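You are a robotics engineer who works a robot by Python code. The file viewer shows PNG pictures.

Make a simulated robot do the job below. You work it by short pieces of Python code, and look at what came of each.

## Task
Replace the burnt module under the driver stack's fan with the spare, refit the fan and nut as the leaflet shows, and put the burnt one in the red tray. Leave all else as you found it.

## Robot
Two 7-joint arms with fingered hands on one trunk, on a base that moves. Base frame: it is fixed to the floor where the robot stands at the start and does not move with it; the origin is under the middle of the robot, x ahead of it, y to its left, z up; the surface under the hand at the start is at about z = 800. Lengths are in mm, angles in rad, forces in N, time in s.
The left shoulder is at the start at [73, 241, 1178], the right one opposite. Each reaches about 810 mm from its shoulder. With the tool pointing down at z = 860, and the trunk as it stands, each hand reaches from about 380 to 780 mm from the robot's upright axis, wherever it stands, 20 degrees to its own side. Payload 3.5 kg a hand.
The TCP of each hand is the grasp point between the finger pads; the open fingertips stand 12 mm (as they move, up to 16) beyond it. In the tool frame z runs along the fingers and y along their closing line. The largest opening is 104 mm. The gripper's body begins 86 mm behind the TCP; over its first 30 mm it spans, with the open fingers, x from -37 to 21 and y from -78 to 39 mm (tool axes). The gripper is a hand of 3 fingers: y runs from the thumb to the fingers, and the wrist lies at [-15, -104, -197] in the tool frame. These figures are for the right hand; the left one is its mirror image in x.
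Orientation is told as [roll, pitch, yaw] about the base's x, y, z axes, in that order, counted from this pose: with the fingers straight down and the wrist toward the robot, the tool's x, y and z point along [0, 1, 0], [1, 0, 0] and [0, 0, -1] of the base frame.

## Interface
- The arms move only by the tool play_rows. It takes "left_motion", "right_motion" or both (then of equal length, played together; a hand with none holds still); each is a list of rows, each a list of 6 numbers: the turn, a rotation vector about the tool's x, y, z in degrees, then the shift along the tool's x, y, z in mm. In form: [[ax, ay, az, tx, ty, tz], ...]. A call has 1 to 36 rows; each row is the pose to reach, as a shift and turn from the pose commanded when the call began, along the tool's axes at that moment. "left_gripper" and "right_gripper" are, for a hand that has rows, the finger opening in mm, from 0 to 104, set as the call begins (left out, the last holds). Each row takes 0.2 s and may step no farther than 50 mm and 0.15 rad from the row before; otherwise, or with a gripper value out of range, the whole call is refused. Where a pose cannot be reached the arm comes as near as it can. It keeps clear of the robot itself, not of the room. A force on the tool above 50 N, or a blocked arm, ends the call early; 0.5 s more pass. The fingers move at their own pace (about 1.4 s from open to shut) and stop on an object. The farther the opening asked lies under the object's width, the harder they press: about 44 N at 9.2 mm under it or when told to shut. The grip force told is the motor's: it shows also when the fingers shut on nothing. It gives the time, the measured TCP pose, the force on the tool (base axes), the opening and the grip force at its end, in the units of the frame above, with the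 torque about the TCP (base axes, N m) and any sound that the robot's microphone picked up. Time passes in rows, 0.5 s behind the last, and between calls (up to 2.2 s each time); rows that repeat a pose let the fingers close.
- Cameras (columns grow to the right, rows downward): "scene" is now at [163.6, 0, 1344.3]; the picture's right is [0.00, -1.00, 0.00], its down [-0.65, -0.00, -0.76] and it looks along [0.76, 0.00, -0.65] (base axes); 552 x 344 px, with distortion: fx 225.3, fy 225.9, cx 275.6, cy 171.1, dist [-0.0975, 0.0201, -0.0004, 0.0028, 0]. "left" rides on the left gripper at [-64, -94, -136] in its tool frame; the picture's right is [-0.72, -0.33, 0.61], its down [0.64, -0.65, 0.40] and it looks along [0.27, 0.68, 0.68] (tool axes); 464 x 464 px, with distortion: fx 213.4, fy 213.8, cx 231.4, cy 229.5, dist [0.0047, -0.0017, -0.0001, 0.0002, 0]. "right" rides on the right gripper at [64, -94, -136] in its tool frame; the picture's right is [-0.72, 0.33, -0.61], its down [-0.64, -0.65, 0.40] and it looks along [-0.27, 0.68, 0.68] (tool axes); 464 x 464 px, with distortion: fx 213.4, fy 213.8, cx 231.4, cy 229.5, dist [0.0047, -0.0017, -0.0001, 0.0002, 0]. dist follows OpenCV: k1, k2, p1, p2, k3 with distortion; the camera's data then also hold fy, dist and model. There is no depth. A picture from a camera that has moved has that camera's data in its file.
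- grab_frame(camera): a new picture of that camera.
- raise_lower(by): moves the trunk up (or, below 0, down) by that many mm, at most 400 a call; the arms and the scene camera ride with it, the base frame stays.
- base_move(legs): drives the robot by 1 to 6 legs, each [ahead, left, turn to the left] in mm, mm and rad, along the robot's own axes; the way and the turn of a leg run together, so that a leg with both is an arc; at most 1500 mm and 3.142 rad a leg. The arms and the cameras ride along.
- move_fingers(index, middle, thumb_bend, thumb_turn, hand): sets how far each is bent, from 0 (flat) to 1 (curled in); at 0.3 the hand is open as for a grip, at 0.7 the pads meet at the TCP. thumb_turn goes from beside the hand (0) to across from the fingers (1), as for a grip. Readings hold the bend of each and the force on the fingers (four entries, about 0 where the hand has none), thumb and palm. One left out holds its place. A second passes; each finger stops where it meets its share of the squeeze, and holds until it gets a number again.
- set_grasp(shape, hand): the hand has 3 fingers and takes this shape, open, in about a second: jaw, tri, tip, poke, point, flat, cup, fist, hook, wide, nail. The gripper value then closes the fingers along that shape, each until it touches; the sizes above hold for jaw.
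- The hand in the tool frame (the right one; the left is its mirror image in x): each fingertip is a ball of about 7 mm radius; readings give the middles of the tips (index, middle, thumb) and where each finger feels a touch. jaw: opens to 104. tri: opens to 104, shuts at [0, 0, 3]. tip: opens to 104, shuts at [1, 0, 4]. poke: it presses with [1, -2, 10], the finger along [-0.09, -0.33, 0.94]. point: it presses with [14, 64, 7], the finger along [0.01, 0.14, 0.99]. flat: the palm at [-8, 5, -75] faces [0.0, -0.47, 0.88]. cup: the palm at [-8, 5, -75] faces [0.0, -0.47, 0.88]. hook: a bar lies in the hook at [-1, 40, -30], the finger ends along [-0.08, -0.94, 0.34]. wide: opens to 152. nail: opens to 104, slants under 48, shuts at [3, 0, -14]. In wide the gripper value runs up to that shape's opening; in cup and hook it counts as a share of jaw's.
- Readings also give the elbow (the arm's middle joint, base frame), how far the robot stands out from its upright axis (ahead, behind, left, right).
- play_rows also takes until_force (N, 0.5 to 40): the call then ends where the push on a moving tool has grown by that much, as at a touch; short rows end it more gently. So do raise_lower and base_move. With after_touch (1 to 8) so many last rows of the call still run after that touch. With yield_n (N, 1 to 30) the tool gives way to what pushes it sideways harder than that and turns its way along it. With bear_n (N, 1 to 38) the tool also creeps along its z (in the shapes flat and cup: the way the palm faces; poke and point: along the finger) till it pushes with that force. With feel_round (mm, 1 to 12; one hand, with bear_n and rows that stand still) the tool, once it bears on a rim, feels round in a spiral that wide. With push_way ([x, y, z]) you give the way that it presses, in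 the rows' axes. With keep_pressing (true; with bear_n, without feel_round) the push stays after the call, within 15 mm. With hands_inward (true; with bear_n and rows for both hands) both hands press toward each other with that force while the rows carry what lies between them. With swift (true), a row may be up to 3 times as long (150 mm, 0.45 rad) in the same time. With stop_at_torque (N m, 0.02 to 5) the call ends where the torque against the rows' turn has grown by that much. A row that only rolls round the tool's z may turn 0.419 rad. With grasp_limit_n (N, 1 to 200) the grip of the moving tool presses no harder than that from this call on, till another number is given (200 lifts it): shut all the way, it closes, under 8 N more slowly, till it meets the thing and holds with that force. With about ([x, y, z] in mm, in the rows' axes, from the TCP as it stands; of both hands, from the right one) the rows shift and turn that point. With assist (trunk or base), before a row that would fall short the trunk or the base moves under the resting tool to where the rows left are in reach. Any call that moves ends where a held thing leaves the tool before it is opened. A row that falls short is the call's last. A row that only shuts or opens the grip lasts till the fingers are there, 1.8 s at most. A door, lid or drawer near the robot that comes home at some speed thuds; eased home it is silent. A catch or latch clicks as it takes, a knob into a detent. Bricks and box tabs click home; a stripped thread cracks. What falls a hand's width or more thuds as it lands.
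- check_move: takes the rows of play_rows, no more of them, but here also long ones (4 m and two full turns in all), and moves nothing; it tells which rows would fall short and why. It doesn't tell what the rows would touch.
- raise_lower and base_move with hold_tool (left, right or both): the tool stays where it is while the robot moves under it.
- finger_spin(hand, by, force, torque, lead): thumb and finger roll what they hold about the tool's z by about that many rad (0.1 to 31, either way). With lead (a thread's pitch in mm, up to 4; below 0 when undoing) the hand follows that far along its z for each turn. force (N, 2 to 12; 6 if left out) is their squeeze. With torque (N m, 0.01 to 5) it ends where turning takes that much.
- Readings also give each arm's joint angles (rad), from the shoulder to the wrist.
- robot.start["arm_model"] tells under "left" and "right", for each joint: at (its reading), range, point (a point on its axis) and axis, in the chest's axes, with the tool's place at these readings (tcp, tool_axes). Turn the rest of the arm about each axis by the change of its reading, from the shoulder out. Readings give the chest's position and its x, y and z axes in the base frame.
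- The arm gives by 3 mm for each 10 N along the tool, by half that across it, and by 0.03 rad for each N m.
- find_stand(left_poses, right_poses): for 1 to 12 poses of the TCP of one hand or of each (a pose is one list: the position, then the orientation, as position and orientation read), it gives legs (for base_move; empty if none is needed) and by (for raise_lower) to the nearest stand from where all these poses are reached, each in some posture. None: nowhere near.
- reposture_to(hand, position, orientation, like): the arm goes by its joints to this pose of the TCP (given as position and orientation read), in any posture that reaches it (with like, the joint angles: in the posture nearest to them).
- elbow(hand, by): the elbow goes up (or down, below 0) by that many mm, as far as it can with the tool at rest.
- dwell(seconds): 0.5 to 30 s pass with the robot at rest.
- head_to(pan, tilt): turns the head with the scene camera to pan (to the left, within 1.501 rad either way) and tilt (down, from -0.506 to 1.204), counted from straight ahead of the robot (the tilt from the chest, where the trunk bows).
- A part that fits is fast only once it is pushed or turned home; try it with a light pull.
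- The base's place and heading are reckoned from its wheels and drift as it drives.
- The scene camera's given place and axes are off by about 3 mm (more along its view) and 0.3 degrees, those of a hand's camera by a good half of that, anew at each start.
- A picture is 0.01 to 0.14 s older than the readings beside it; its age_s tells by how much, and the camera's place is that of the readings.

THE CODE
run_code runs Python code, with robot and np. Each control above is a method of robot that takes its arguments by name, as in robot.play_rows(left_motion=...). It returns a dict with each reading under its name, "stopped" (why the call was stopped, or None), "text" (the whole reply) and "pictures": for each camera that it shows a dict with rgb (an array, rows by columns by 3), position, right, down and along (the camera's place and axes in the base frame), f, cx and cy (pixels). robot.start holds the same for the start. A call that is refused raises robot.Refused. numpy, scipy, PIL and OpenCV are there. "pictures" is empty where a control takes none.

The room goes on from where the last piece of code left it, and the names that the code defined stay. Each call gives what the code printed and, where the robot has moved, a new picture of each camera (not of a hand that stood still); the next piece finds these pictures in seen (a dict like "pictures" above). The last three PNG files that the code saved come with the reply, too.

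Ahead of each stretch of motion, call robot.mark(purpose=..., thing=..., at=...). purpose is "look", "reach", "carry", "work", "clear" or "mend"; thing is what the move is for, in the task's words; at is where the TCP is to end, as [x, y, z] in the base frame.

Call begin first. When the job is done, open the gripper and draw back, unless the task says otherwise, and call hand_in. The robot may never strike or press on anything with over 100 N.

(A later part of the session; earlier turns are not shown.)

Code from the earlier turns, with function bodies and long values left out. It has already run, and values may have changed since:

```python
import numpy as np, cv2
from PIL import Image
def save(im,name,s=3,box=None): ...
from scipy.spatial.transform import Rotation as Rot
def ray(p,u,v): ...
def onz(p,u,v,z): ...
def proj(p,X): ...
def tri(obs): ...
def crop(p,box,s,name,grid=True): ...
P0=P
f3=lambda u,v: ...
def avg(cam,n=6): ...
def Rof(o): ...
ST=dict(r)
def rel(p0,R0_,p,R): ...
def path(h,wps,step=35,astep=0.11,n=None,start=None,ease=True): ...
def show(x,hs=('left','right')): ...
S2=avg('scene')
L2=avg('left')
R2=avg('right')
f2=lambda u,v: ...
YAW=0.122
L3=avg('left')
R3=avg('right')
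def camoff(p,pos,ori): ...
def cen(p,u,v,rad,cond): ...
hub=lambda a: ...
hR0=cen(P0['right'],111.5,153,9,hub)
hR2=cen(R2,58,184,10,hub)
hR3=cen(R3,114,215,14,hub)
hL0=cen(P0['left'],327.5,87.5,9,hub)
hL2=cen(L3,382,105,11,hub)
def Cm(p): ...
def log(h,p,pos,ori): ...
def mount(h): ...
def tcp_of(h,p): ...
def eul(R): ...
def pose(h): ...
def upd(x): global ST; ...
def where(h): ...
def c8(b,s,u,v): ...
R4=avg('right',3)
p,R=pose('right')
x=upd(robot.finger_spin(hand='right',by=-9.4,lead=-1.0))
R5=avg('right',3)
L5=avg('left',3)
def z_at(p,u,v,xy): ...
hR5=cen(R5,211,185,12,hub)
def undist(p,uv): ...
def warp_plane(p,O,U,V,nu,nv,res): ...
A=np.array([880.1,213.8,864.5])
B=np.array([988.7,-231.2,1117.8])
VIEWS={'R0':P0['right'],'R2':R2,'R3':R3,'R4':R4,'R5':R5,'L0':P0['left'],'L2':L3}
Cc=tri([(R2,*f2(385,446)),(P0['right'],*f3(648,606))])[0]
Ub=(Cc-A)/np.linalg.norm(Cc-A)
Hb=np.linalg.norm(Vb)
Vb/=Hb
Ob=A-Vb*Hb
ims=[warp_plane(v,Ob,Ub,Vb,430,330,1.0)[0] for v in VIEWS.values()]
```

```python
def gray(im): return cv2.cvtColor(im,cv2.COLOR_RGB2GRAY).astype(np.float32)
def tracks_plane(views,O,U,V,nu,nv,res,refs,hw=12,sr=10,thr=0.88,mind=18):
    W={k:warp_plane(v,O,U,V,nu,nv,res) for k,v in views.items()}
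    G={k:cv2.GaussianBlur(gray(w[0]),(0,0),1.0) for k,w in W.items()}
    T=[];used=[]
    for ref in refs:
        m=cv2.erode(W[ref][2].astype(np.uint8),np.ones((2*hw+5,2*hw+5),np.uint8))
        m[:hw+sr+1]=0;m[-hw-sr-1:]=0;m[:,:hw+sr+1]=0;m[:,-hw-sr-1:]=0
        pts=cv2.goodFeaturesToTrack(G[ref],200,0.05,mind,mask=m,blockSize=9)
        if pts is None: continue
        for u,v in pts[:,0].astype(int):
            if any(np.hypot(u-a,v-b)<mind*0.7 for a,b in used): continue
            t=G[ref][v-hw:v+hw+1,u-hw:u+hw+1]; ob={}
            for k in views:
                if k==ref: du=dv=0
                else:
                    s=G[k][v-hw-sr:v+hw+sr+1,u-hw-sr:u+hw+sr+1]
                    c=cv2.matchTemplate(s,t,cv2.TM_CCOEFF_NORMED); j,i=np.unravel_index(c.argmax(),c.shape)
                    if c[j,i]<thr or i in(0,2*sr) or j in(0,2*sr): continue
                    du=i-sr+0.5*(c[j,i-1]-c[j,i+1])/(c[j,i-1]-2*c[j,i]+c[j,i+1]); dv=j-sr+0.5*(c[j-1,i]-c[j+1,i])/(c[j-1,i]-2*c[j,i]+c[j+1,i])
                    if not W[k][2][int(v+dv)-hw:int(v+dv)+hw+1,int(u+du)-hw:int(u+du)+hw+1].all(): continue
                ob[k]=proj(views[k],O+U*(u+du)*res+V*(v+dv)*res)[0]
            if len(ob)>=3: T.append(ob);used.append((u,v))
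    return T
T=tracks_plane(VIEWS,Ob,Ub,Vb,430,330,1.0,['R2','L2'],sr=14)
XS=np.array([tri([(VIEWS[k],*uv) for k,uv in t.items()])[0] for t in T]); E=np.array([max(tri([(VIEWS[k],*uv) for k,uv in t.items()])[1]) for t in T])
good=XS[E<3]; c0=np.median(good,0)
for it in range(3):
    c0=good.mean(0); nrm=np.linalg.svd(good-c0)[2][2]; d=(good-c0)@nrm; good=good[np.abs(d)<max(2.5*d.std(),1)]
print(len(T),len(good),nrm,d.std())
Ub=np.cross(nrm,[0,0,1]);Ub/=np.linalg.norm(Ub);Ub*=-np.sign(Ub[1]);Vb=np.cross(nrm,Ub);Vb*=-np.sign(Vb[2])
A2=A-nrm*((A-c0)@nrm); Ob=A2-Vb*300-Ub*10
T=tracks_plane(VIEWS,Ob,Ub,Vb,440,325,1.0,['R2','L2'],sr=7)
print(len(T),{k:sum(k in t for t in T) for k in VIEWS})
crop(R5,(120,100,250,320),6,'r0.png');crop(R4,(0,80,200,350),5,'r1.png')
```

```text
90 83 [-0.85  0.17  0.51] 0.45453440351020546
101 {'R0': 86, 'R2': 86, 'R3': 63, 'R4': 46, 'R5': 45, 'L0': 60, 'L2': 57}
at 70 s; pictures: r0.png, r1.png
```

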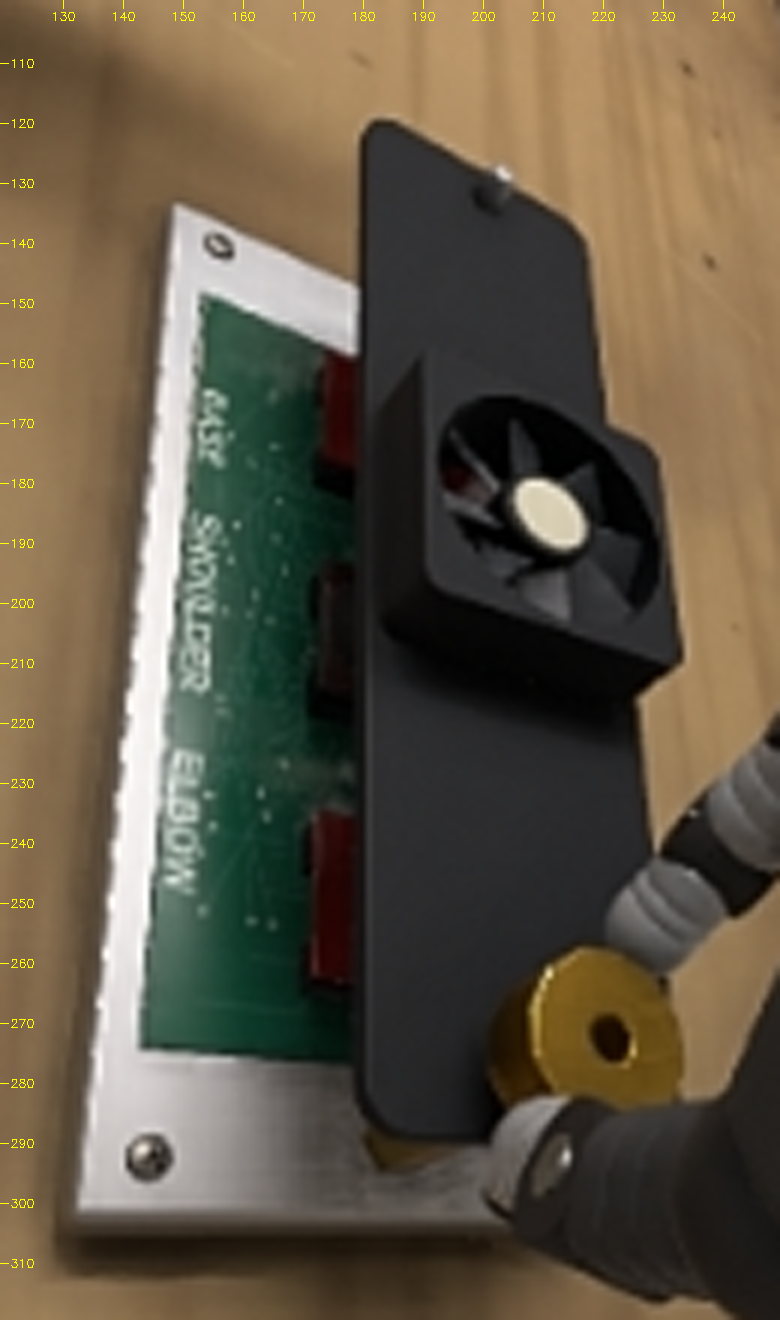

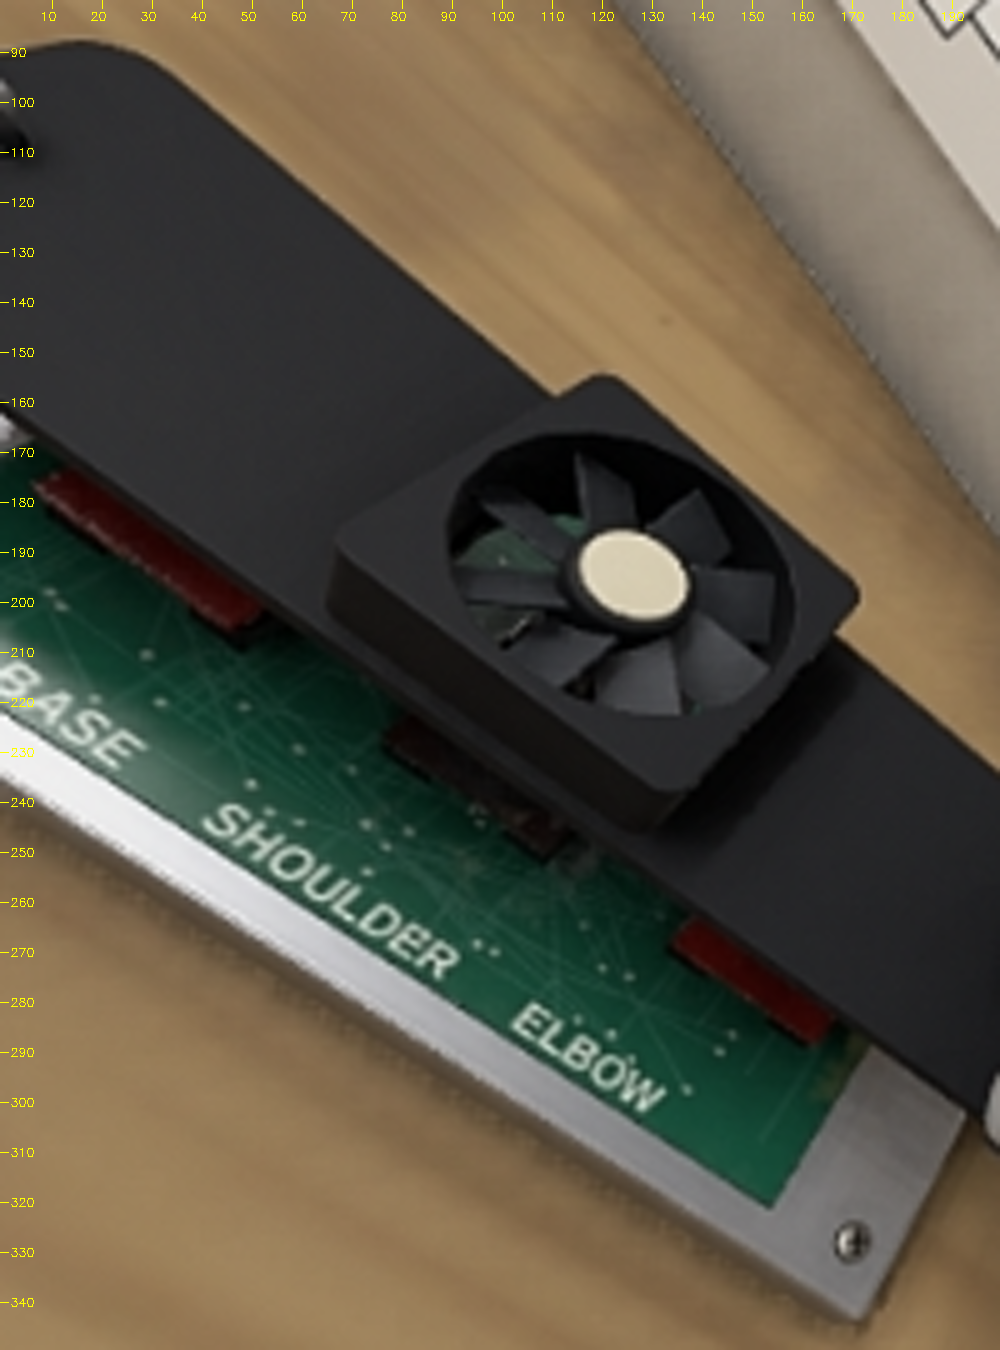

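```python
ex=np.array([np.cos(YAW),np.sin(YAW),0]);ey=np.array([-np.sin(YAW),np.cos(YAW),0]);ez=np.array([0,0,1.])
T2=tracks_plane(VIEWS,np.array([698.7,-0.7,818])+ey*115-ex*15,-ey,-ex,460,110,0.5,['R3','R4','L2'],hw=11,sr=9,thr=0.8,mind=14)
print(len(T2),{k:sum(k in t for t in T2) for k in VIEWS})
hR4=cen(R4,126,194.5,16,hub)
TM=[{'R0':hR0[:2],'R2':hR2[:2],'R3':hR3[:2],'R4':hR4[:2],'R5':hR5[:2],'L0':hL0[:2],'L2':hL2[:2]},
 {'R2':(122.6,222.1),'R3':(203.5,280.9),'R4':(223.6,270.5),'L2':(450.6,32.5)},
 {'R4':c8((0,80),5,852,1240),'R5':c8((120,100),6,149,1156),'R3':f3(469,998),'R2':c8((0,140),8,803,950)},
 {'R4':c8((0,80),5,773,1207),'R5':c8((120,100),6,140,1048),'R3':f3(427,981),'R2':c8((0,140),8,716,917)},
 {'R5':c8((120,100),6,219,246),'L2':c8((300,0),6,340,1238),'L0':c8((265,10),7,328,1125),'R0':c8((10,95),7,135,370)}]
def projn(p,Rm,pos,X):
    c=(X-pos)@Rm; return c[:,:2]/c[:,2:]
def BA(views,tracks,pre=('R0','L0'),sig_pose=(0.3,0.0008),verbose=True,fing=None):
    keys=list(views); 
    obs=[(i,keys.index(k),undist(views[k],[uv])[0]) for i,t in enumerate(tracks) for k,uv in t.items()]
    pi=np.array([o[0] for o in obs]);vi=np.array([o[1] for o in obs]);un=np.array([o[2] for o in obs])
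    X0=np.array([tri([(views[k],*uv) for k,uv in t.items()])[0] for t in tracks])
    Cs=np.array([Cm(views[k]) for k in keys]);Ps=np.array([views[k]['position'] for k in keys]); nV=len(keys)
    hand=np.array([0 if k[0]=='R' else 1 for k in keys]); isp=np.array([k in pre for k in keys])
    def cams(q):
        m=q[:12].reshape(2,6);b=q[12:15];e=q[15:15+6*nV].reshape(nV,6)
        C=Cs@Rot.from_rotvec(m[hand,3:]/1000).as_matrix(); Pp=Ps+np.einsum('vij,vj->vi',Cs,m[hand,:3])
        Rz=Rot.from_rotvec([0,0,b[2]/1000]).as_matrix()
        C[isp]=Rz@C[isp];Pp[isp]=Pp[isp]@Rz.T+[b[0],b[1],0]
        Re=Rot.from_rotvec(e[:,3:]/1000).as_matrix()
        return Re@C,Pp+e[:,:3]
    nq=15+6*nV
    def res(z):
        q=z[:nq];X=z[nq:].reshape(-1,3);C,Pp=cams(q)
        c=np.einsum('oij,oi->oj',C[vi],X[pi]-Pp[vi]); r=((c[:,:2]/c[:,2:]-un)*213/0.25).ravel()
        r=np.sign(r)*np.sqrt(2*4*(np.sqrt(1+r*r/4)-1))
        pr=np.concatenate([q[:12]/np.tile([1.5,1.5,3,3,3,3],2),q[12:15]/[2,2,3],q[15:nq]/np.tile([sig_pose[0]]*3+[sig_pose[1]*1000]*3,nV)])
        fr=[]
        for h,Xc,u_ in (fing or []):
            m=q[:12].reshape(2,6)[h]; c=Rot.from_rotvec(m[3:]/1000).as_matrix().T@(Xc-m[:3]); fr+=list((c[:2]/c[2]-u_)*213/0.7)
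        return np.concatenate([r,pr,fr])
    z0=np.concatenate([np.zeros(nq),X0.ravel()])
    from scipy.sparse import lil_matrix
    nr=len(res(z0));Sp=lil_matrix((nr,len(z0)),dtype=int);Sp[:,:nq]=1
    for o in range(len(obs)): Sp[2*o:2*o+2,nq+3*pi[o]:nq+3*pi[o]+3]=1
    from scipy.optimize._numdiff import approx_derivative,group_columns
    Sp=Sp.tocsr();gr=group_columns(Sp);z=z0.copy()
    for it in range(15):
        J=approx_derivative(res,z,method='2-point',abs_step=1e-4,sparsity=(Sp,gr)).toarray();r_=res(z);H=J.T@J
        dz=np.linalg.solve(H+1e-6*np.eye(len(z)),-J.T@r_);z+=dz
        if np.abs(dz[:nq]).max()<0.01: break
    sd=np.sqrt(np.diag(np.linalg.inv(H+1e-6*np.eye(len(z)))))
    if verbose:
        print('rms px',np.sqrt(np.mean(res(z)[:2*len(obs)]**2))*0.25)
        print('R mount',z[:6],'+-',sd[:6]);print('L mount',z[6:12],'+-',sd[6:12]);print('base',z[12:15])
        for i,k in enumerate(keys): print(k,z[15+6*i:21+6*i])
    return z[:12].reshape(2,6),z[nq:].reshape(-1,3)
M,XB=BA(VIEWS,TM+T+T2); print(XB[:5])
M,XB=BA(VIEWS,TM+T+T2,sig_pose=(0.08,0.0002)); print(XB[:5])
print(mount('right')[0],mount('left')[0])
```

```text
23 {'R0': 23, 'R2': 16, 'R3': 18, 'R4': 18, 'R5': 19, 'L0': 12, 'L2': 12}
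rms px 0.10323532047993617
R mount [0.83 0.32 0.17 0.29 3.67 0.25] +- [0.89 0.65 1.04 1.39 1.1  1.47]
L mount [-0.1   1.2  -0.54  2.76 -0.76 -1.1 ] +- [1.   0.83 1.14 1.8  1.54 1.64]
base [ 0.02 -0.59 -0.76]
R0 [-0.18 -0.02  0.38 -1.44 -0.64  0.28]
R2 [ 0.16 -0.22 -0.56  0.91  1.06 -0.81]
R3 [ 0.27 -0.31 -0.19 -0.01 -0.83  1.1 ]
R4 [-0.24  0.57  0.27  0.21  0.21 -0.13]
R5 [ 0.03 -0.05  0.12  0.06  0.25 -0.54]
L0 [ 0.18  0.01 -0.02  0.2  -0.33  0.07]
L2 [-0.21  0.02  0.01 -0.28  0.13 -0.11]
[[ 700.49   -2.01  872.77]
 [ 711.18  -93.27  875.9 ]
 [ 672.06 -101.84  814.98]
 [ 667.44  -86.79  816.58]
 [ 649.89   88.3   814.98]]
rms px 0.12285933429978575
R mount [ 0.99  0.13 -0.41  0.22  4.8  -1.06] +- [0.84 0.56 0.92 0.85 0.48 0.82]
L mount [ 0.17  1.19 -1.06  3.33 -1.19 -1.96] +- [0.92 0.68 0.99 1.3  1.18 1.09]
base [ 0.31 -1.27  0.02]
R0 [-0.05 -0.04  0.19 -0.26 -0.48  0.09]
R2 [-0.02 -0.07 -0.28  0.16  0.69 -0.46]
R3 [ 0.27 -0.19 -0.01 -0.32 -0.38  0.3 ]
R4 [-0.19  0.31  0.18  0.33 -0.08  0.17]
R5 [ 0.   -0.02 -0.08 -0.16  0.22 -0.1 ]
L0 [ 0.05  0.04  0.01  0.14 -0.13  0.02]
L2 [-0.05 -0.04 -0.01 -0.15  0.11 -0.02]
[[ 700.27   -2.26  873.41]
 [ 711.13  -93.51  876.48]
 [ 671.95 -102.13  815.77]
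 [ 667.33  -87.1   817.29]
 [ 649.75   87.89  815.53]]
[  62.93  -94.11 -134.85] [ -64.93  -93.58 -135.43]
at 70 s; pictures: none, as the robot has not moved
```

```python
def fing_obs(h,tip,uv,p):
    t,C=mount(h); return (0 if h=='right' else 1, C.T@(np.array(tip)-t), undist(p,[uv])[0])
crop(R2,(215,195,275,255),12,'a.png');crop(L2,(185,195,245,255),12,'b.png');crop(R2,(160,325,220,385),12,'c.png');crop(L2,(245,320,305,380),12,'d.png')
def drawtips(h,p,tips,box,s):
    t,C=mount(h); a=cv2.resize(p['rgb'][box[1]:box[3],box[0]:box[2]],None,fx=s,fy=s,interpolation=cv2.INTER_CUBIC).copy()
    pp,R=tcp_of(h,p)
    for tp in tips:
        X=pp+R@np.array(tp);uv=proj(p,X)[0];d=np.linalg.norm(X-p['position'])
        cv2.circle(a,(int((uv[0]-box[0]+.5)*s),int((uv[1]-box[1]+.5)*s)),int(7/d*213*s),(255,0,0),1); print(h,uv)
    return a
a=drawtips('right',R2,robot.start['right_fingertips'],(215,195,275,255),8)
b=drawtips('left',L2,robot.start['left_fingertips'],(185,195,245,255),8)
c=drawtips('right',R4,[[-0.3, 24.9, 3.7],[0.1, -25.8, 2.4]],(190,240,250,300+0),8)
d=drawtips('right',R5,[[-0.4, 18.8, 3.7],[0.4, -20.3, 3.4]],(190,245,250,305),8)
e=drawtips('right',R2,robot.start['right_fingertips'],(160,325,220,385),8)
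f=drawtips('left',L2,robot.start['left_fingertips'],(245,320,305,380),8)
Image.fromarray(np.vstack([np.hstack([a,b,c]),np.hstack([e,f,d])])).save('t.png')
import os
for n in 'abcd': os.remove(n+'.png')
```

```text
right [236.92 222.39]
right [248.28 232.17]
right [186.27 347.44]
left [225.53 223.87]
left [214.26 233.96]
left [273.96 348.42]
right [230.39 250.25]
right [208.42 299.14]
right [228.2  255.31]
right [210.31 292.76]
right [236.92 222.39]
right [248.28 232.17]
right [186.27 347.44]
left [225.53 223.87]
left [214.26 233.96]
left [273.96 348.42]
at 70 s; pictures: t.png
```

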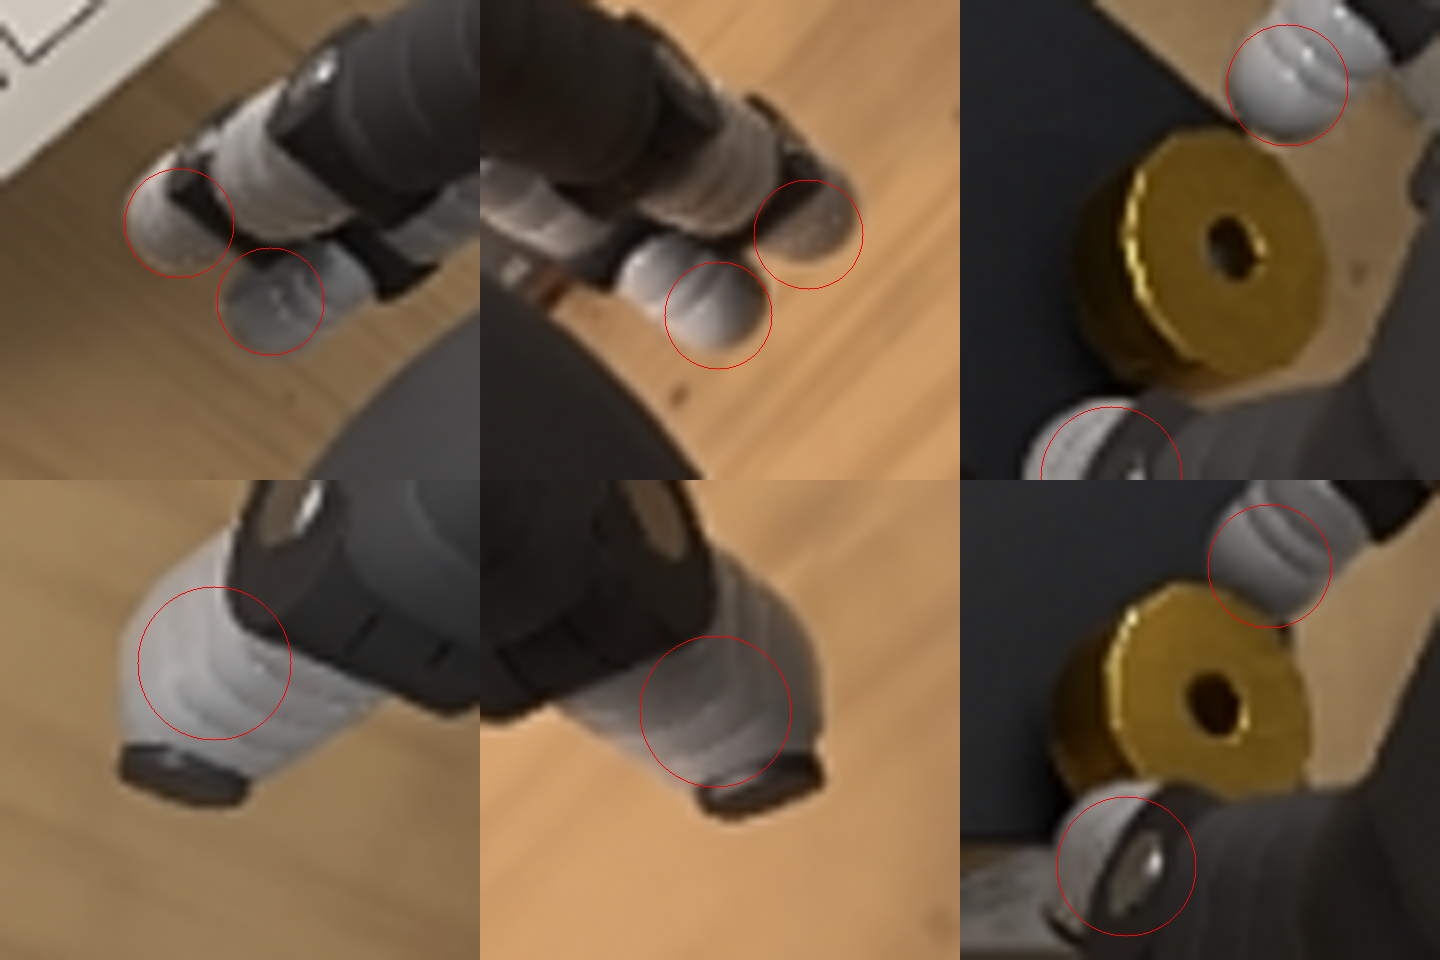

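```python
FING=[fing_obs('right',[6,58,3.3],(237.2,221.6),R2),fing_obs('right',[-10.2,59,3.7],(248.4,232.0),R2),fing_obs('right',[-0.3,24.9,3.7],(230.6,249.7),R4),fing_obs('right',[-0.4,18.8,3.7],(228.3,254.6),R5),
      fing_obs('left',[-6.2,58.1,3.3],(225.2,221.0),L2),fing_obs('left',[10.4,59.3,4.2],(213.8,231.8),L2)]
M,XB=BA(VIEWS,TM+T+T2,fing=FING); print(XB[:5])
def cal(p,h):
    m=M[0 if h=='right' else 1]; C=Cm(p); q=dict(p); q['position']=p['position']+C@m[:3]; C2=C@Rot.from_rotvec(m[3:]/1000).as_matrix()
    q['right'],q['down'],q['along']=C2.T; return q
print(tri([(cal(L5,'left'),450.6,31.0),(cal(R5,'right'),221.6,272.6)]))
print(ST['right_position']); where('right')
```

```text
rms px 0.10338068592649839
R mount [-0.52  0.89  1.41  0.82  2.8  -0.39] +- [0.33 0.34 0.56 1.28 1.02 1.25]
L mount [ 0.56  2.54  0.53  1.78 -0.64 -1.4 ] +- [0.55 0.52 0.76 1.73 1.49 1.31]
base [-0.11 -0.81 -0.79]
R0 [-0.19 -0.04  0.43 -1.5  -0.73  0.29]
R2 [ 0.1  -0.32 -0.52  0.81  1.02 -0.86]
R3 [ 0.18 -0.27 -0.21 -0.01 -0.72  1.12]
R4 [-0.34  0.61  0.23  0.2   0.34 -0.1 ]
R5 [ 0.24  0.06  0.08  0.16  0.18 -0.66]
L0 [ 0.19  0.02 -0.01  0.2  -0.41  0.1 ]
L2 [-0.18 -0.07 -0.01 -0.35  0.14 -0.23]
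[[ 700.38   -1.51  870.64]
 [ 711.13  -92.84  873.81]
 [ 672.   -101.46  812.8 ]
 [ 667.36  -86.4   814.41]
 [ 649.63   88.88  812.79]]
(array([711.5 , -92.91, 874.76]), [0.3, 0.3])
[711.3, -92.7, 877.9]
right tcp~ [710.26 -91.93 877.62] [   3.4   -8.2 1139.4] mrad
at 70 s; pictures: none, as the robot has not moved
```

```python
def overlay(p,pts,box,s,name=None,col=(255,0,0),closed=True,base=None):
    a=base if base is not None else cv2.resize(p['rgb'][box[1]:box[3],box[0]:box[2]],None,fx=s,fy=s,interpolation=cv2.INTER_CUBIC).copy()
    for poly in pts:
        uv=proj(p,poly); q=((uv-np.array(box[:2])+.5)*s*16).round().astype(np.int32)
        if len(q)==1: cv2.circle(a,tuple(int(v) for v in q[0]),3*16,col,1,cv2.LINE_AA,4)
        else: cv2.polylines(a,[q],closed,col,1,cv2.LINE_AA,4)
    if name: Image.fromarray(a).save(name)
    return a
def circ(c,r,n=36): t=np.linspace(0,2*np.pi,n,endpoint=False); return np.array(c)+np.stack([r*np.cos(t),r*np.sin(t),0*t],1)
def ball(p,c,r,n=36):
    d=c-p['position'];d/=np.linalg.norm(d);a=np.cross(d,[0,0,1]);a/=np.linalg.norm(a);b=np.cross(d,a);t=np.linspace(0,2*np.pi,n,endpoint=False)
    return c+r*np.outer(np.cos(t),a)+r*np.outer(np.sin(t),b)
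p,R=pose('right'); tip=p+R@np.array([-0.4,18.8,3.7]); print(tip)
q=cal(L5,'left')
a=overlay(q,[circ([711.3,-92.9,875.0],12.5),circ([711.3,-92.9,865],12.5),ball(q,tip,7)],(400,10,464,74),12)
q=cal(R5,'right')
b=overlay(q,[circ([711.3,-92.9,875.0],12.5),circ([711.3,-92.9,865],12.5),ball(q,tip,7)],(186,240,250,304),12)
Image.fromarray(np.hstack([a,b])).save('t.png')
```

```text
[718.48 -74.98 874.07]
at 70 s; pictures: t.png
```

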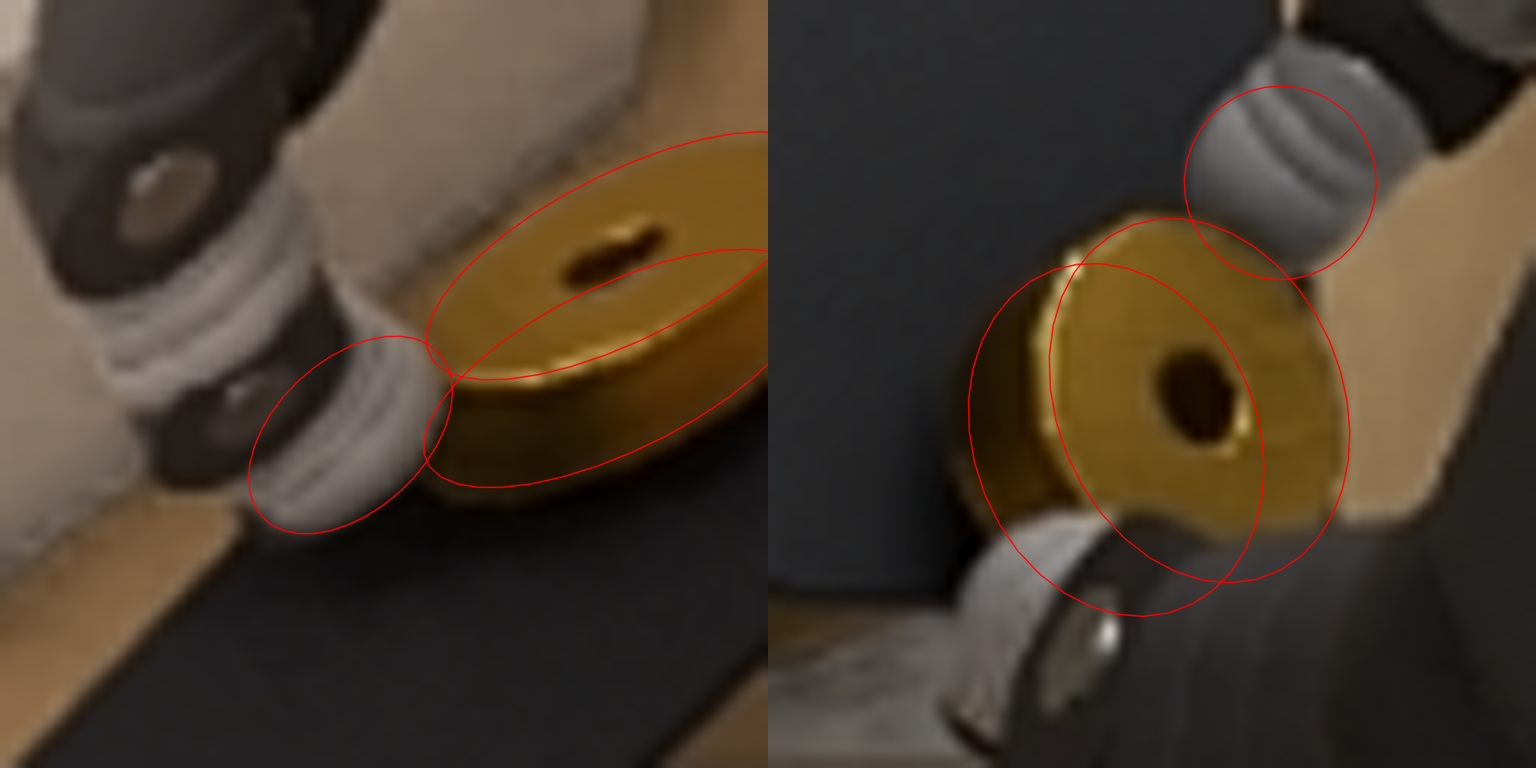

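```python
import time
robot.mark(purpose="work",thing="nut",at=[711.3,-92.8,879])
x=upd(robot.play_rows(right_motion=path('right',[([711.4,-92.7,873.9],[0,0,1.139])],n=2),right_gripper=31)); show(x,['right']); where('right')
t0=time.time()
x=upd(robot.finger_spin(hand='right',by=-31,lead=-1.0)); show(x,['right']); where('right'); print(time.time()-t0)
R6=avg('right',3);L6=avg('left',3)
crop(R6,(170,220,260,320),10,'r0.png');crop(L6,(380,0,464,90),10,'l.png')
```

```text
stopped: None clock 70.6
right [711.0, -92.3, 873.6] [-0.001, -0.003, 1.137] F [-0.2, -0.1, 0.0] M [0.02, -0.03, 0.0] w 31.2 g 0.1 ff [0.1, 0.1, 0.0, 0.1, 0.1, 0.0]
   tips [[0.5, 21.6, 4.0], [-9.4, -3.6, -52.9], [-0.1, -22.0, 3.0]]
  > right joints allow a turn about the tool's z of: [2.618, -0.524]
right tcp~ [710.66 -93.25 874.99] [  -2.1   -1.2 1138.3] mrad
stopped: None clock 133.3
right [711.8, -90.9, 875.4] [0.006, -0.007, 1.308] F [-0.2, 0.1, -0.5] M [0.0, 0.01, 0.03] w 30.5 g 0.1 ff [0.0, 0.1, 0.1, 0.0, 0.0, 0.0]
   tips [[0.3, 22.7, 3.3], [-9.0, -3.0, -48.8], [-0.4, -23.5, 3.5]]
  > fingers rolled: -8.552
  > strokes: 6
right tcp~ [710.07 -91.41 876.01] [   6.5   -7.  1308.5] mrad
138.43994665145874
at 133 s; pictures: scene, right, r0.png, l.png
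```

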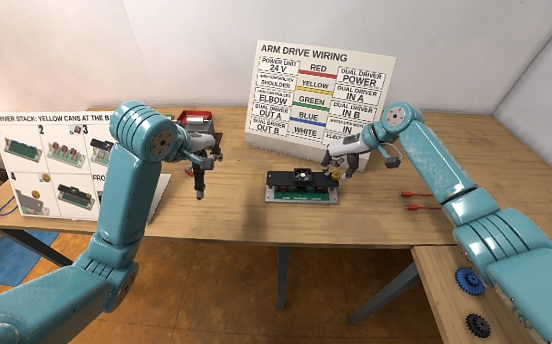

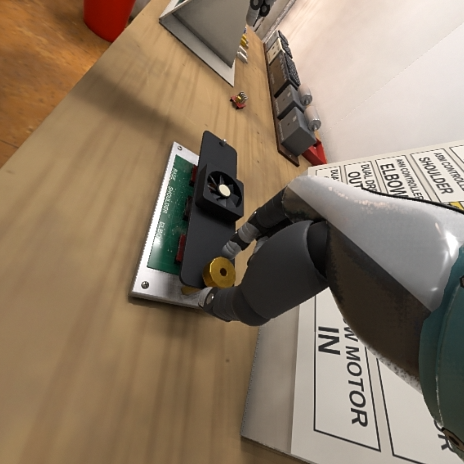

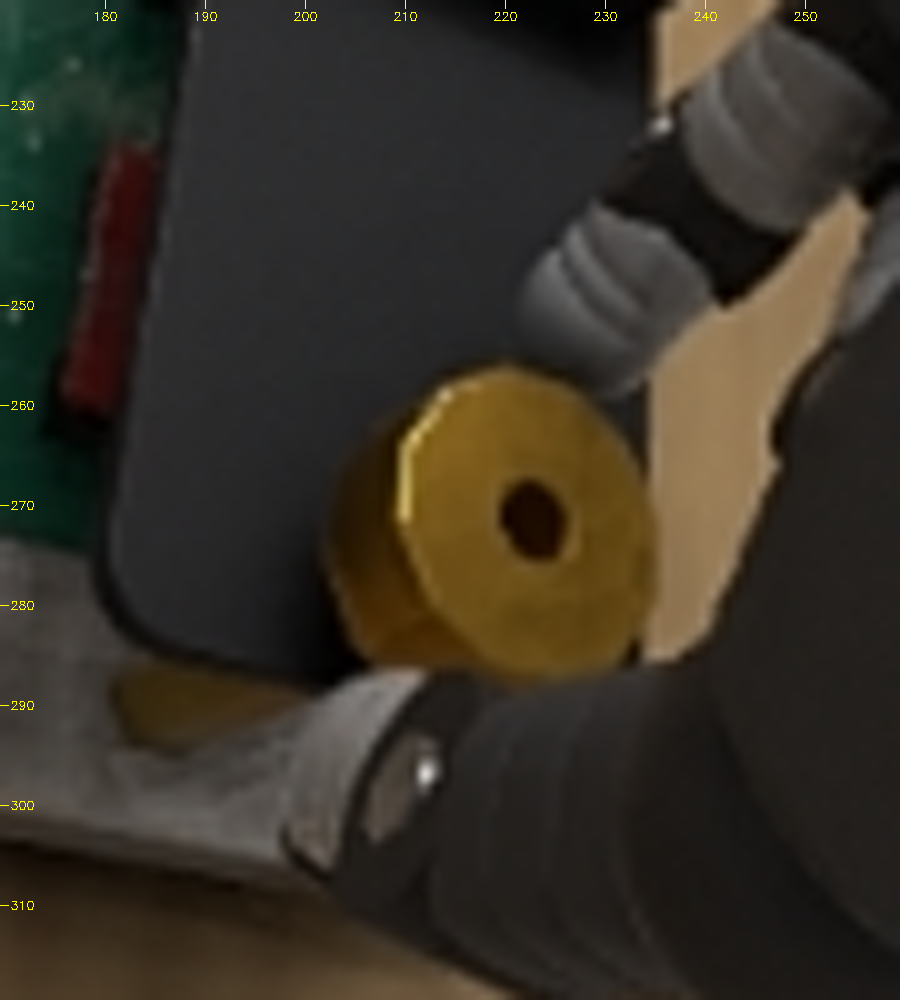

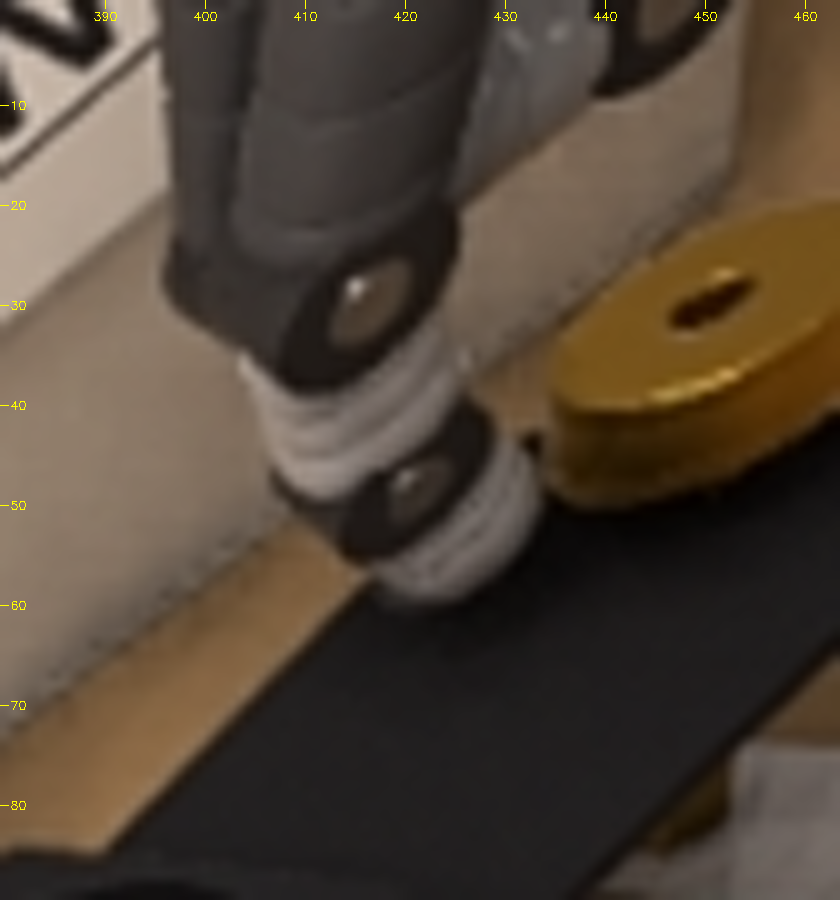

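```python
def nutz():
    L=avg('left',3); u,v,n=cen(L,450.6,nutz.v,5.5,lambda a:a[...,0]<75); nutz.v=v
    print('hole',u,v,n,z_at(cal(L,'left'),u,v,[711.3,-92.9])); return L
nutz.v=29.8; nutz()
x=upd(robot.finger_spin(hand='right',by=-31,lead=-1.0)); show(x,['right']); where('right')
nutz.v-=1.3; L6=nutz();R6=avg('right',3)
crop(R6,(170,220,260,320),8,'r0.png');crop(L6,(380,0,464,90),8,'l.png')
```

```text
hole 450.42857142857144 30.095238095238095 21 [711.67 -92.57 876.12]
stopped: it has come off its thread and is still held clock 193.5
right [711.7, -92.0, 881.8] [0.012, -0.004, 1.303] F [-0.3, -0.3, -1.8] M [-0.01, 0.02, 0.02] w 18.9 g 9.3 ff [9.0, 0.0, 0.0, 0.0, 9.0, 0.1]
   tips [[0.4, 15.7, 3.1], [-9.1, -2.2, -58.8], [-0.3, -18.1, 2.7]]
  > fingers rolled: -8.378
  > strokes: 6
  > stopped: it has come off its thread and is still held
right tcp~ [710.51 -92.24 882.18] [  13.2   -6.2 1302.3] mrad
hole 449.90909090909093 24.545454545454547 11 [712.18 -92.1  882.06]
at 194 s; pictures: scene, right, r0.png, l.png
```

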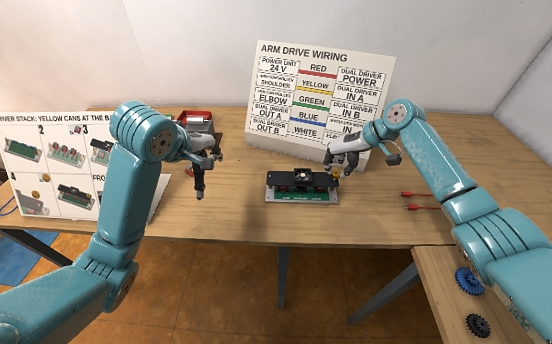

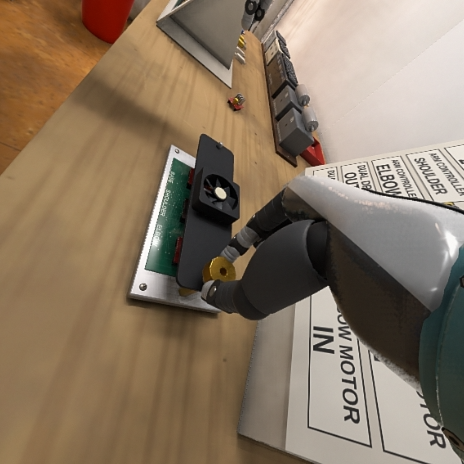

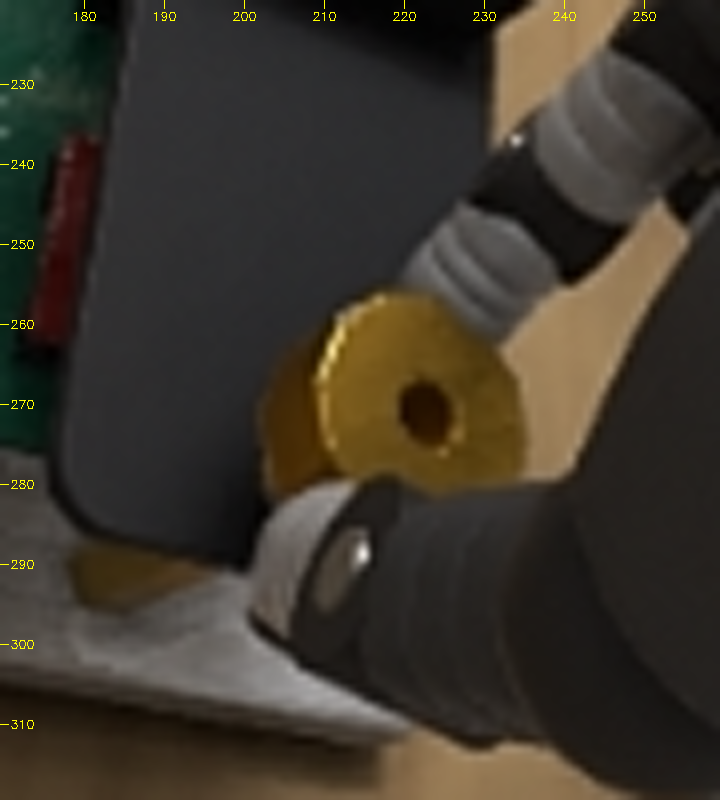

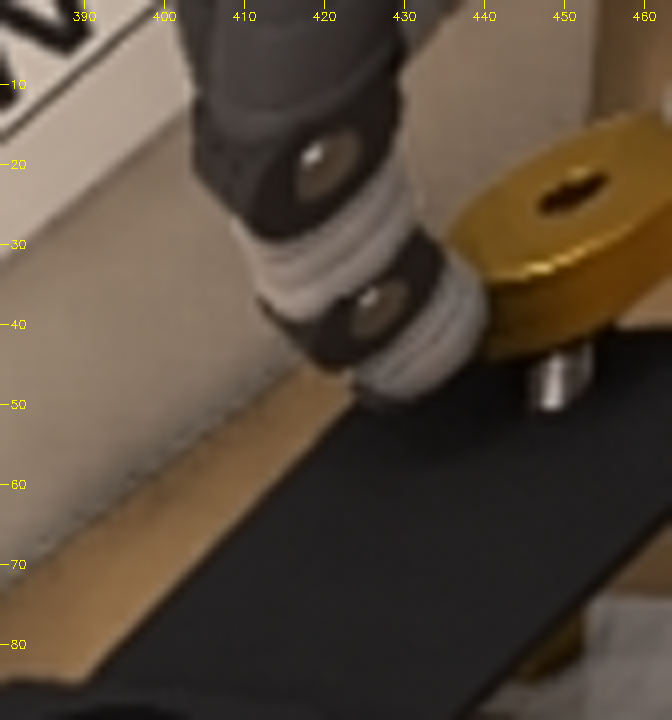

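```python
R_nutoff=R6;L_nutoff=L6; NUTOFF=pose('right')
NP=np.array([672,-185,816.])
robot.mark(purpose="carry",thing="nut",at=NP.tolist())
rows=path('right',[([710.6,-92.3,897],[0,0,1.3]),([706,-105,906],[0,0,1.22]),([680,-165,895],[0,0,0.75]),([672,-185,865],[0,0,0.55]),([672,-185,826],[0,0,0.5])],step=22)
print(len(rows))
x=upd(robot.play_rows(right_motion=rows)); show(x,['right']); where('right')
R7=avg('right',3);L7=avg('left',3)
crop(R7,(170,220,260,320),8,'r0.png');crop(L7,(380,0,464,90),8,'l.png')
```

```text
12
stopped: None clock 196.3
right [673.0, -184.9, 825.4] [0.004, -0.001, 0.505] F [-0.1, -0.1, -0.7] M [0.02, 0.0, 0.01] w 19.0 g 44.2 ff [35.9, 0.0, 0.0, 0.0, 35.9, 0.0]
   tips [[-0.4, 19.8, 4.8], [-7.8, -2.9, -59.2], [1.1, -12.0, 1.1]]
  > right joints allow a turn about the tool's z of: [2.443, -1.396]
right tcp~ [ 673.24 -184.11  826.28] [  3.9  -0.3 507.1] mrad
at 196 s; pictures: scene, right, r0.png, l.png
```

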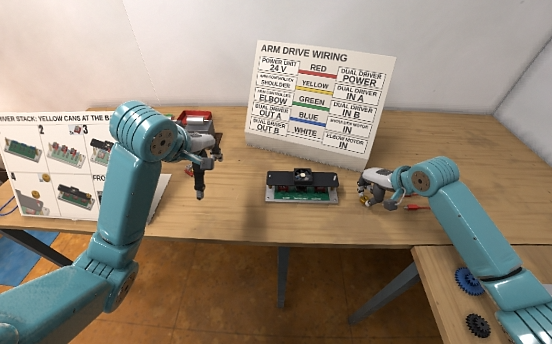

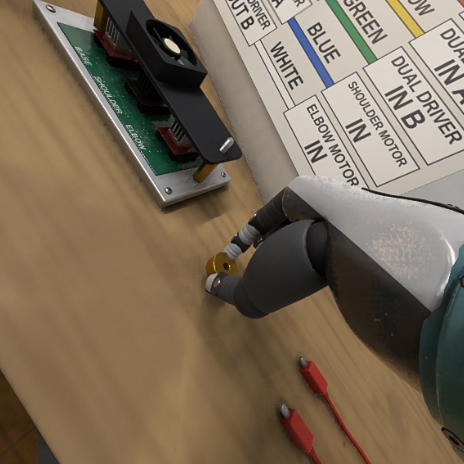

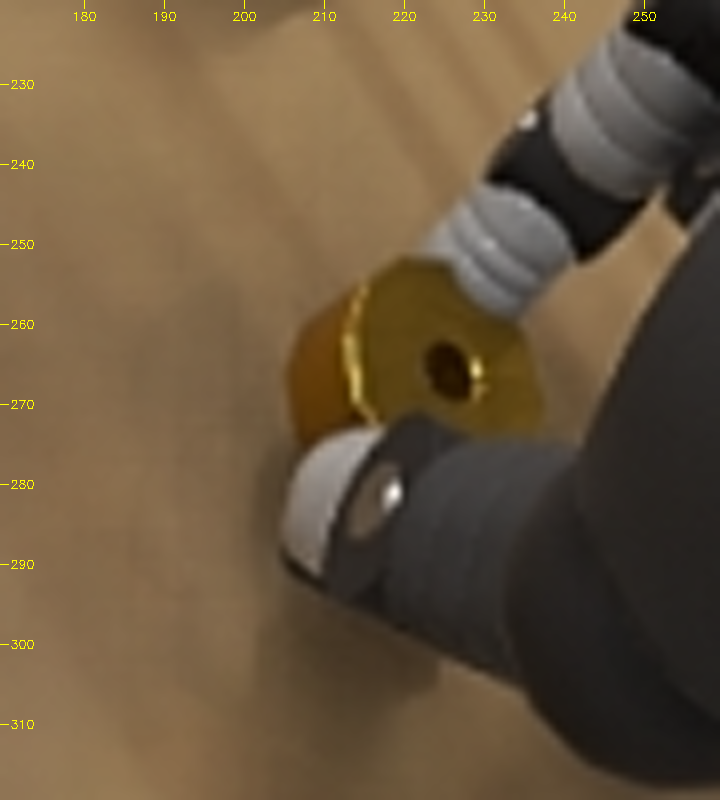

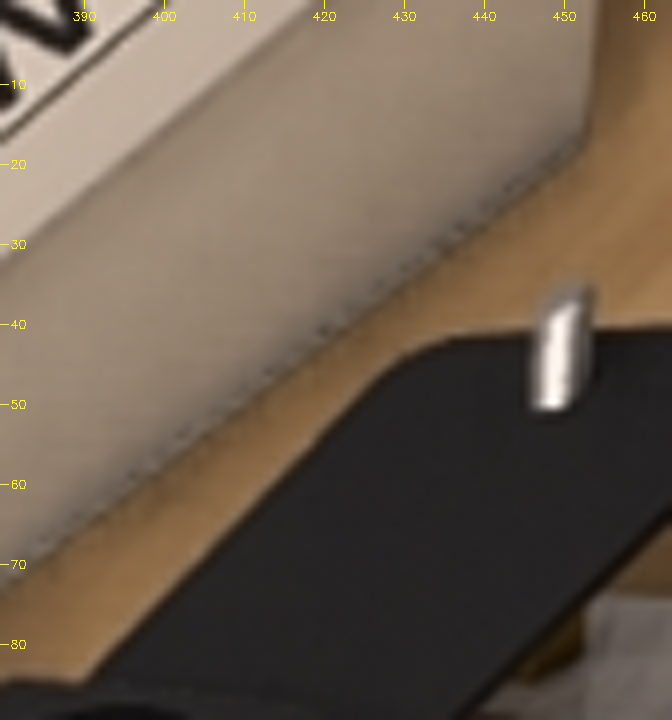

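```python
def down(d,st=3): 
    n=int(np.ceil(abs(d)/st)); return [[0,0,0,0,0,float(d*(i+1)/n)] for i in range(n)]
x=upd(robot.play_rows(right_motion=down(16,2),until_force=3,grasp_limit_n=10)); show(x,['right']); where('right')
R8=avg('right',3)
crop(R8,(170,220,260,320),8,'r0.png')
```

```text
stopped: stopped in row 7 (right hand): the force on the tool changed by as much as was asked; the commanded pose now lies on the row's line, as far along as the tool got clock 198.3
right [674.5, -184.5, 816.5] [0.004, -0.003, 0.505] F [0.8, -0.3, 1.1] M [0.04, 0.0, 0.01] w 17.8 g 10.7 ff [10.2, 0.0, 0.1, 0.0, 10.2, 0.0]
   tips [[0.3, 15.5, 3.8], [-9.1, -2.3, -58.9], [-0.7, -18.8, 2.9]]
  > right joints allow a turn about the tool's z of: [2.443, -1.396]
  > stopped in row 7 (right hand): the force on the tool changed by as much as was asked; the commanded pose now lies on the row's line, as far along as the tool got
right tcp~ [ 673.51 -183.41  817.18] [  3.3  -0.9 505.1] mrad
at 198 s; pictures: scene, right, r0.png
```

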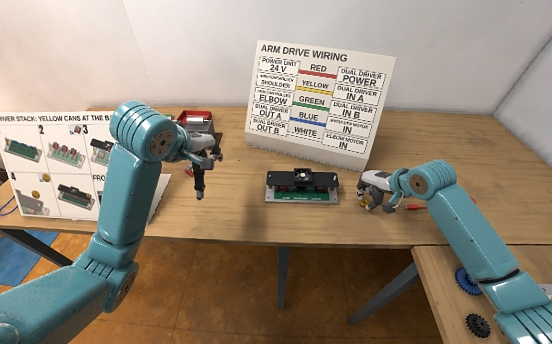

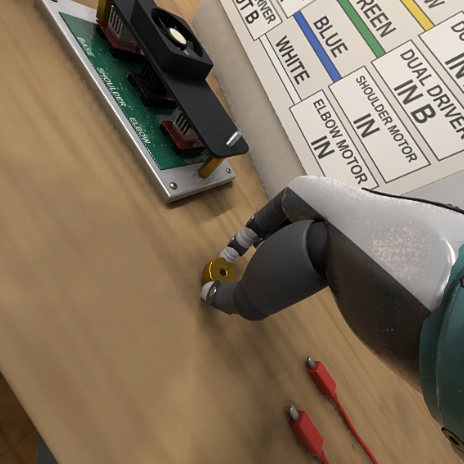

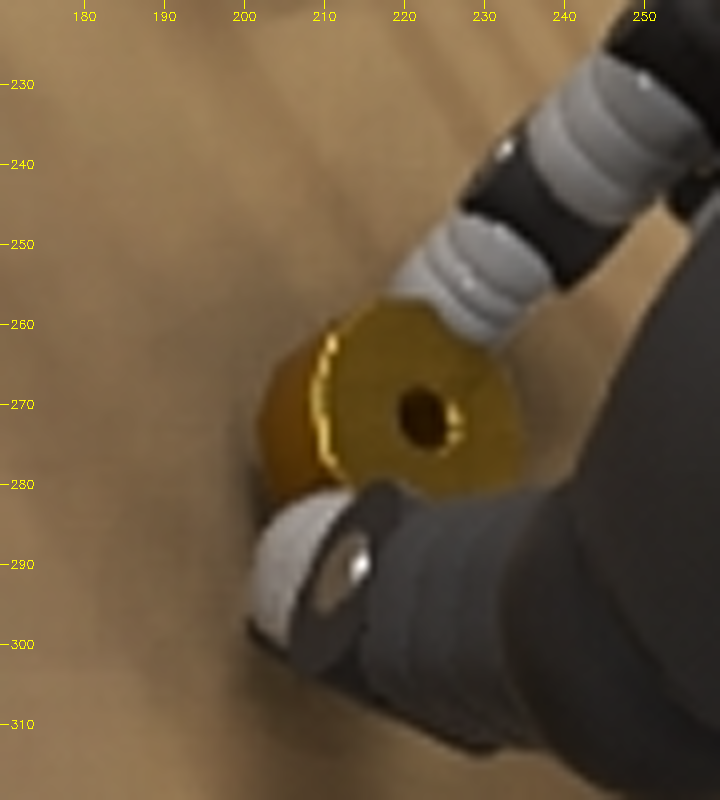

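```python
NUTDOWN=pose('right'); R_nutdown=R8
robot.mark(purpose="clear",thing="nut",at=[673.5,-183.4,850])
x=upd(robot.play_rows(right_motion=[[0]*6,[0]*6,[0,0,0,0,0,-2],[0,0,0,0,0,-12],[0,0,0,0,0,-32]],right_gripper=42)); show(x,['right'])
R9=avg('right',3)
FAN=np.array([700.4,-1.5,868.5]); YAW=0.119
robot.mark(purpose="reach",thing="fan",at=FAN.tolist())
rows=path('right',[([676,-165,895],[0,0,0.45]),([690,-90,920],[0,0,0.28]),([699,-20,915],[0,0,0.14]),([700.4,-1.5,900],[0,0,YAW])],step=30)
x=upd(robot.play_rows(right_motion=rows,right_gripper=72))
x=upd(robot.set_grasp(shape='jaw',hand='right')); show(x,['right']); where('right')
R10=avg('right',3);L10=avg('left',3)
save(R10['rgb'],'r.png',3);crop(R9,(150,220,260,330),6,'r0.png')
```

```text
stopped: None clock 200.8
right [672.3, -184.8, 847.1] [0.004, -0.001, 0.505] F [0.2, -0.6, 0.6] M [-0.02, -0.02, 0.01] w 40.5 g 0.1 ff [0.1, 0.0, 0.0, 0.0, 0.0, 0.0]
   tips [[0.4, 27.8, 2.9], [-9.6, -3.5, -47.5], [-0.8, -30.2, 3.3]]
  > right joints allow a turn about the tool's z of: [2.618, -1.571]
stopped: None clock 204.1
right [701.8, -0.4, 899.6] [-0.002, -0.001, 0.119] F [0.0, 0.5, -0.1] M [0.02, 0.02, 0.0] w 94.2 g 0.0 ff [0.0, 0.0, 0.0, 0.0, 0.0, 0.1]
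   tips [[5.1, 54.3, 4.1], [-11.0, 52.0, 4.1], [-0.9, -58.7, 2.2]]
right tcp~ [702.82  -0.29 898.84] [ -2.9  -0.7 120.2] mrad
at 209 s; pictures: scene, right, r.png, r0.png
```

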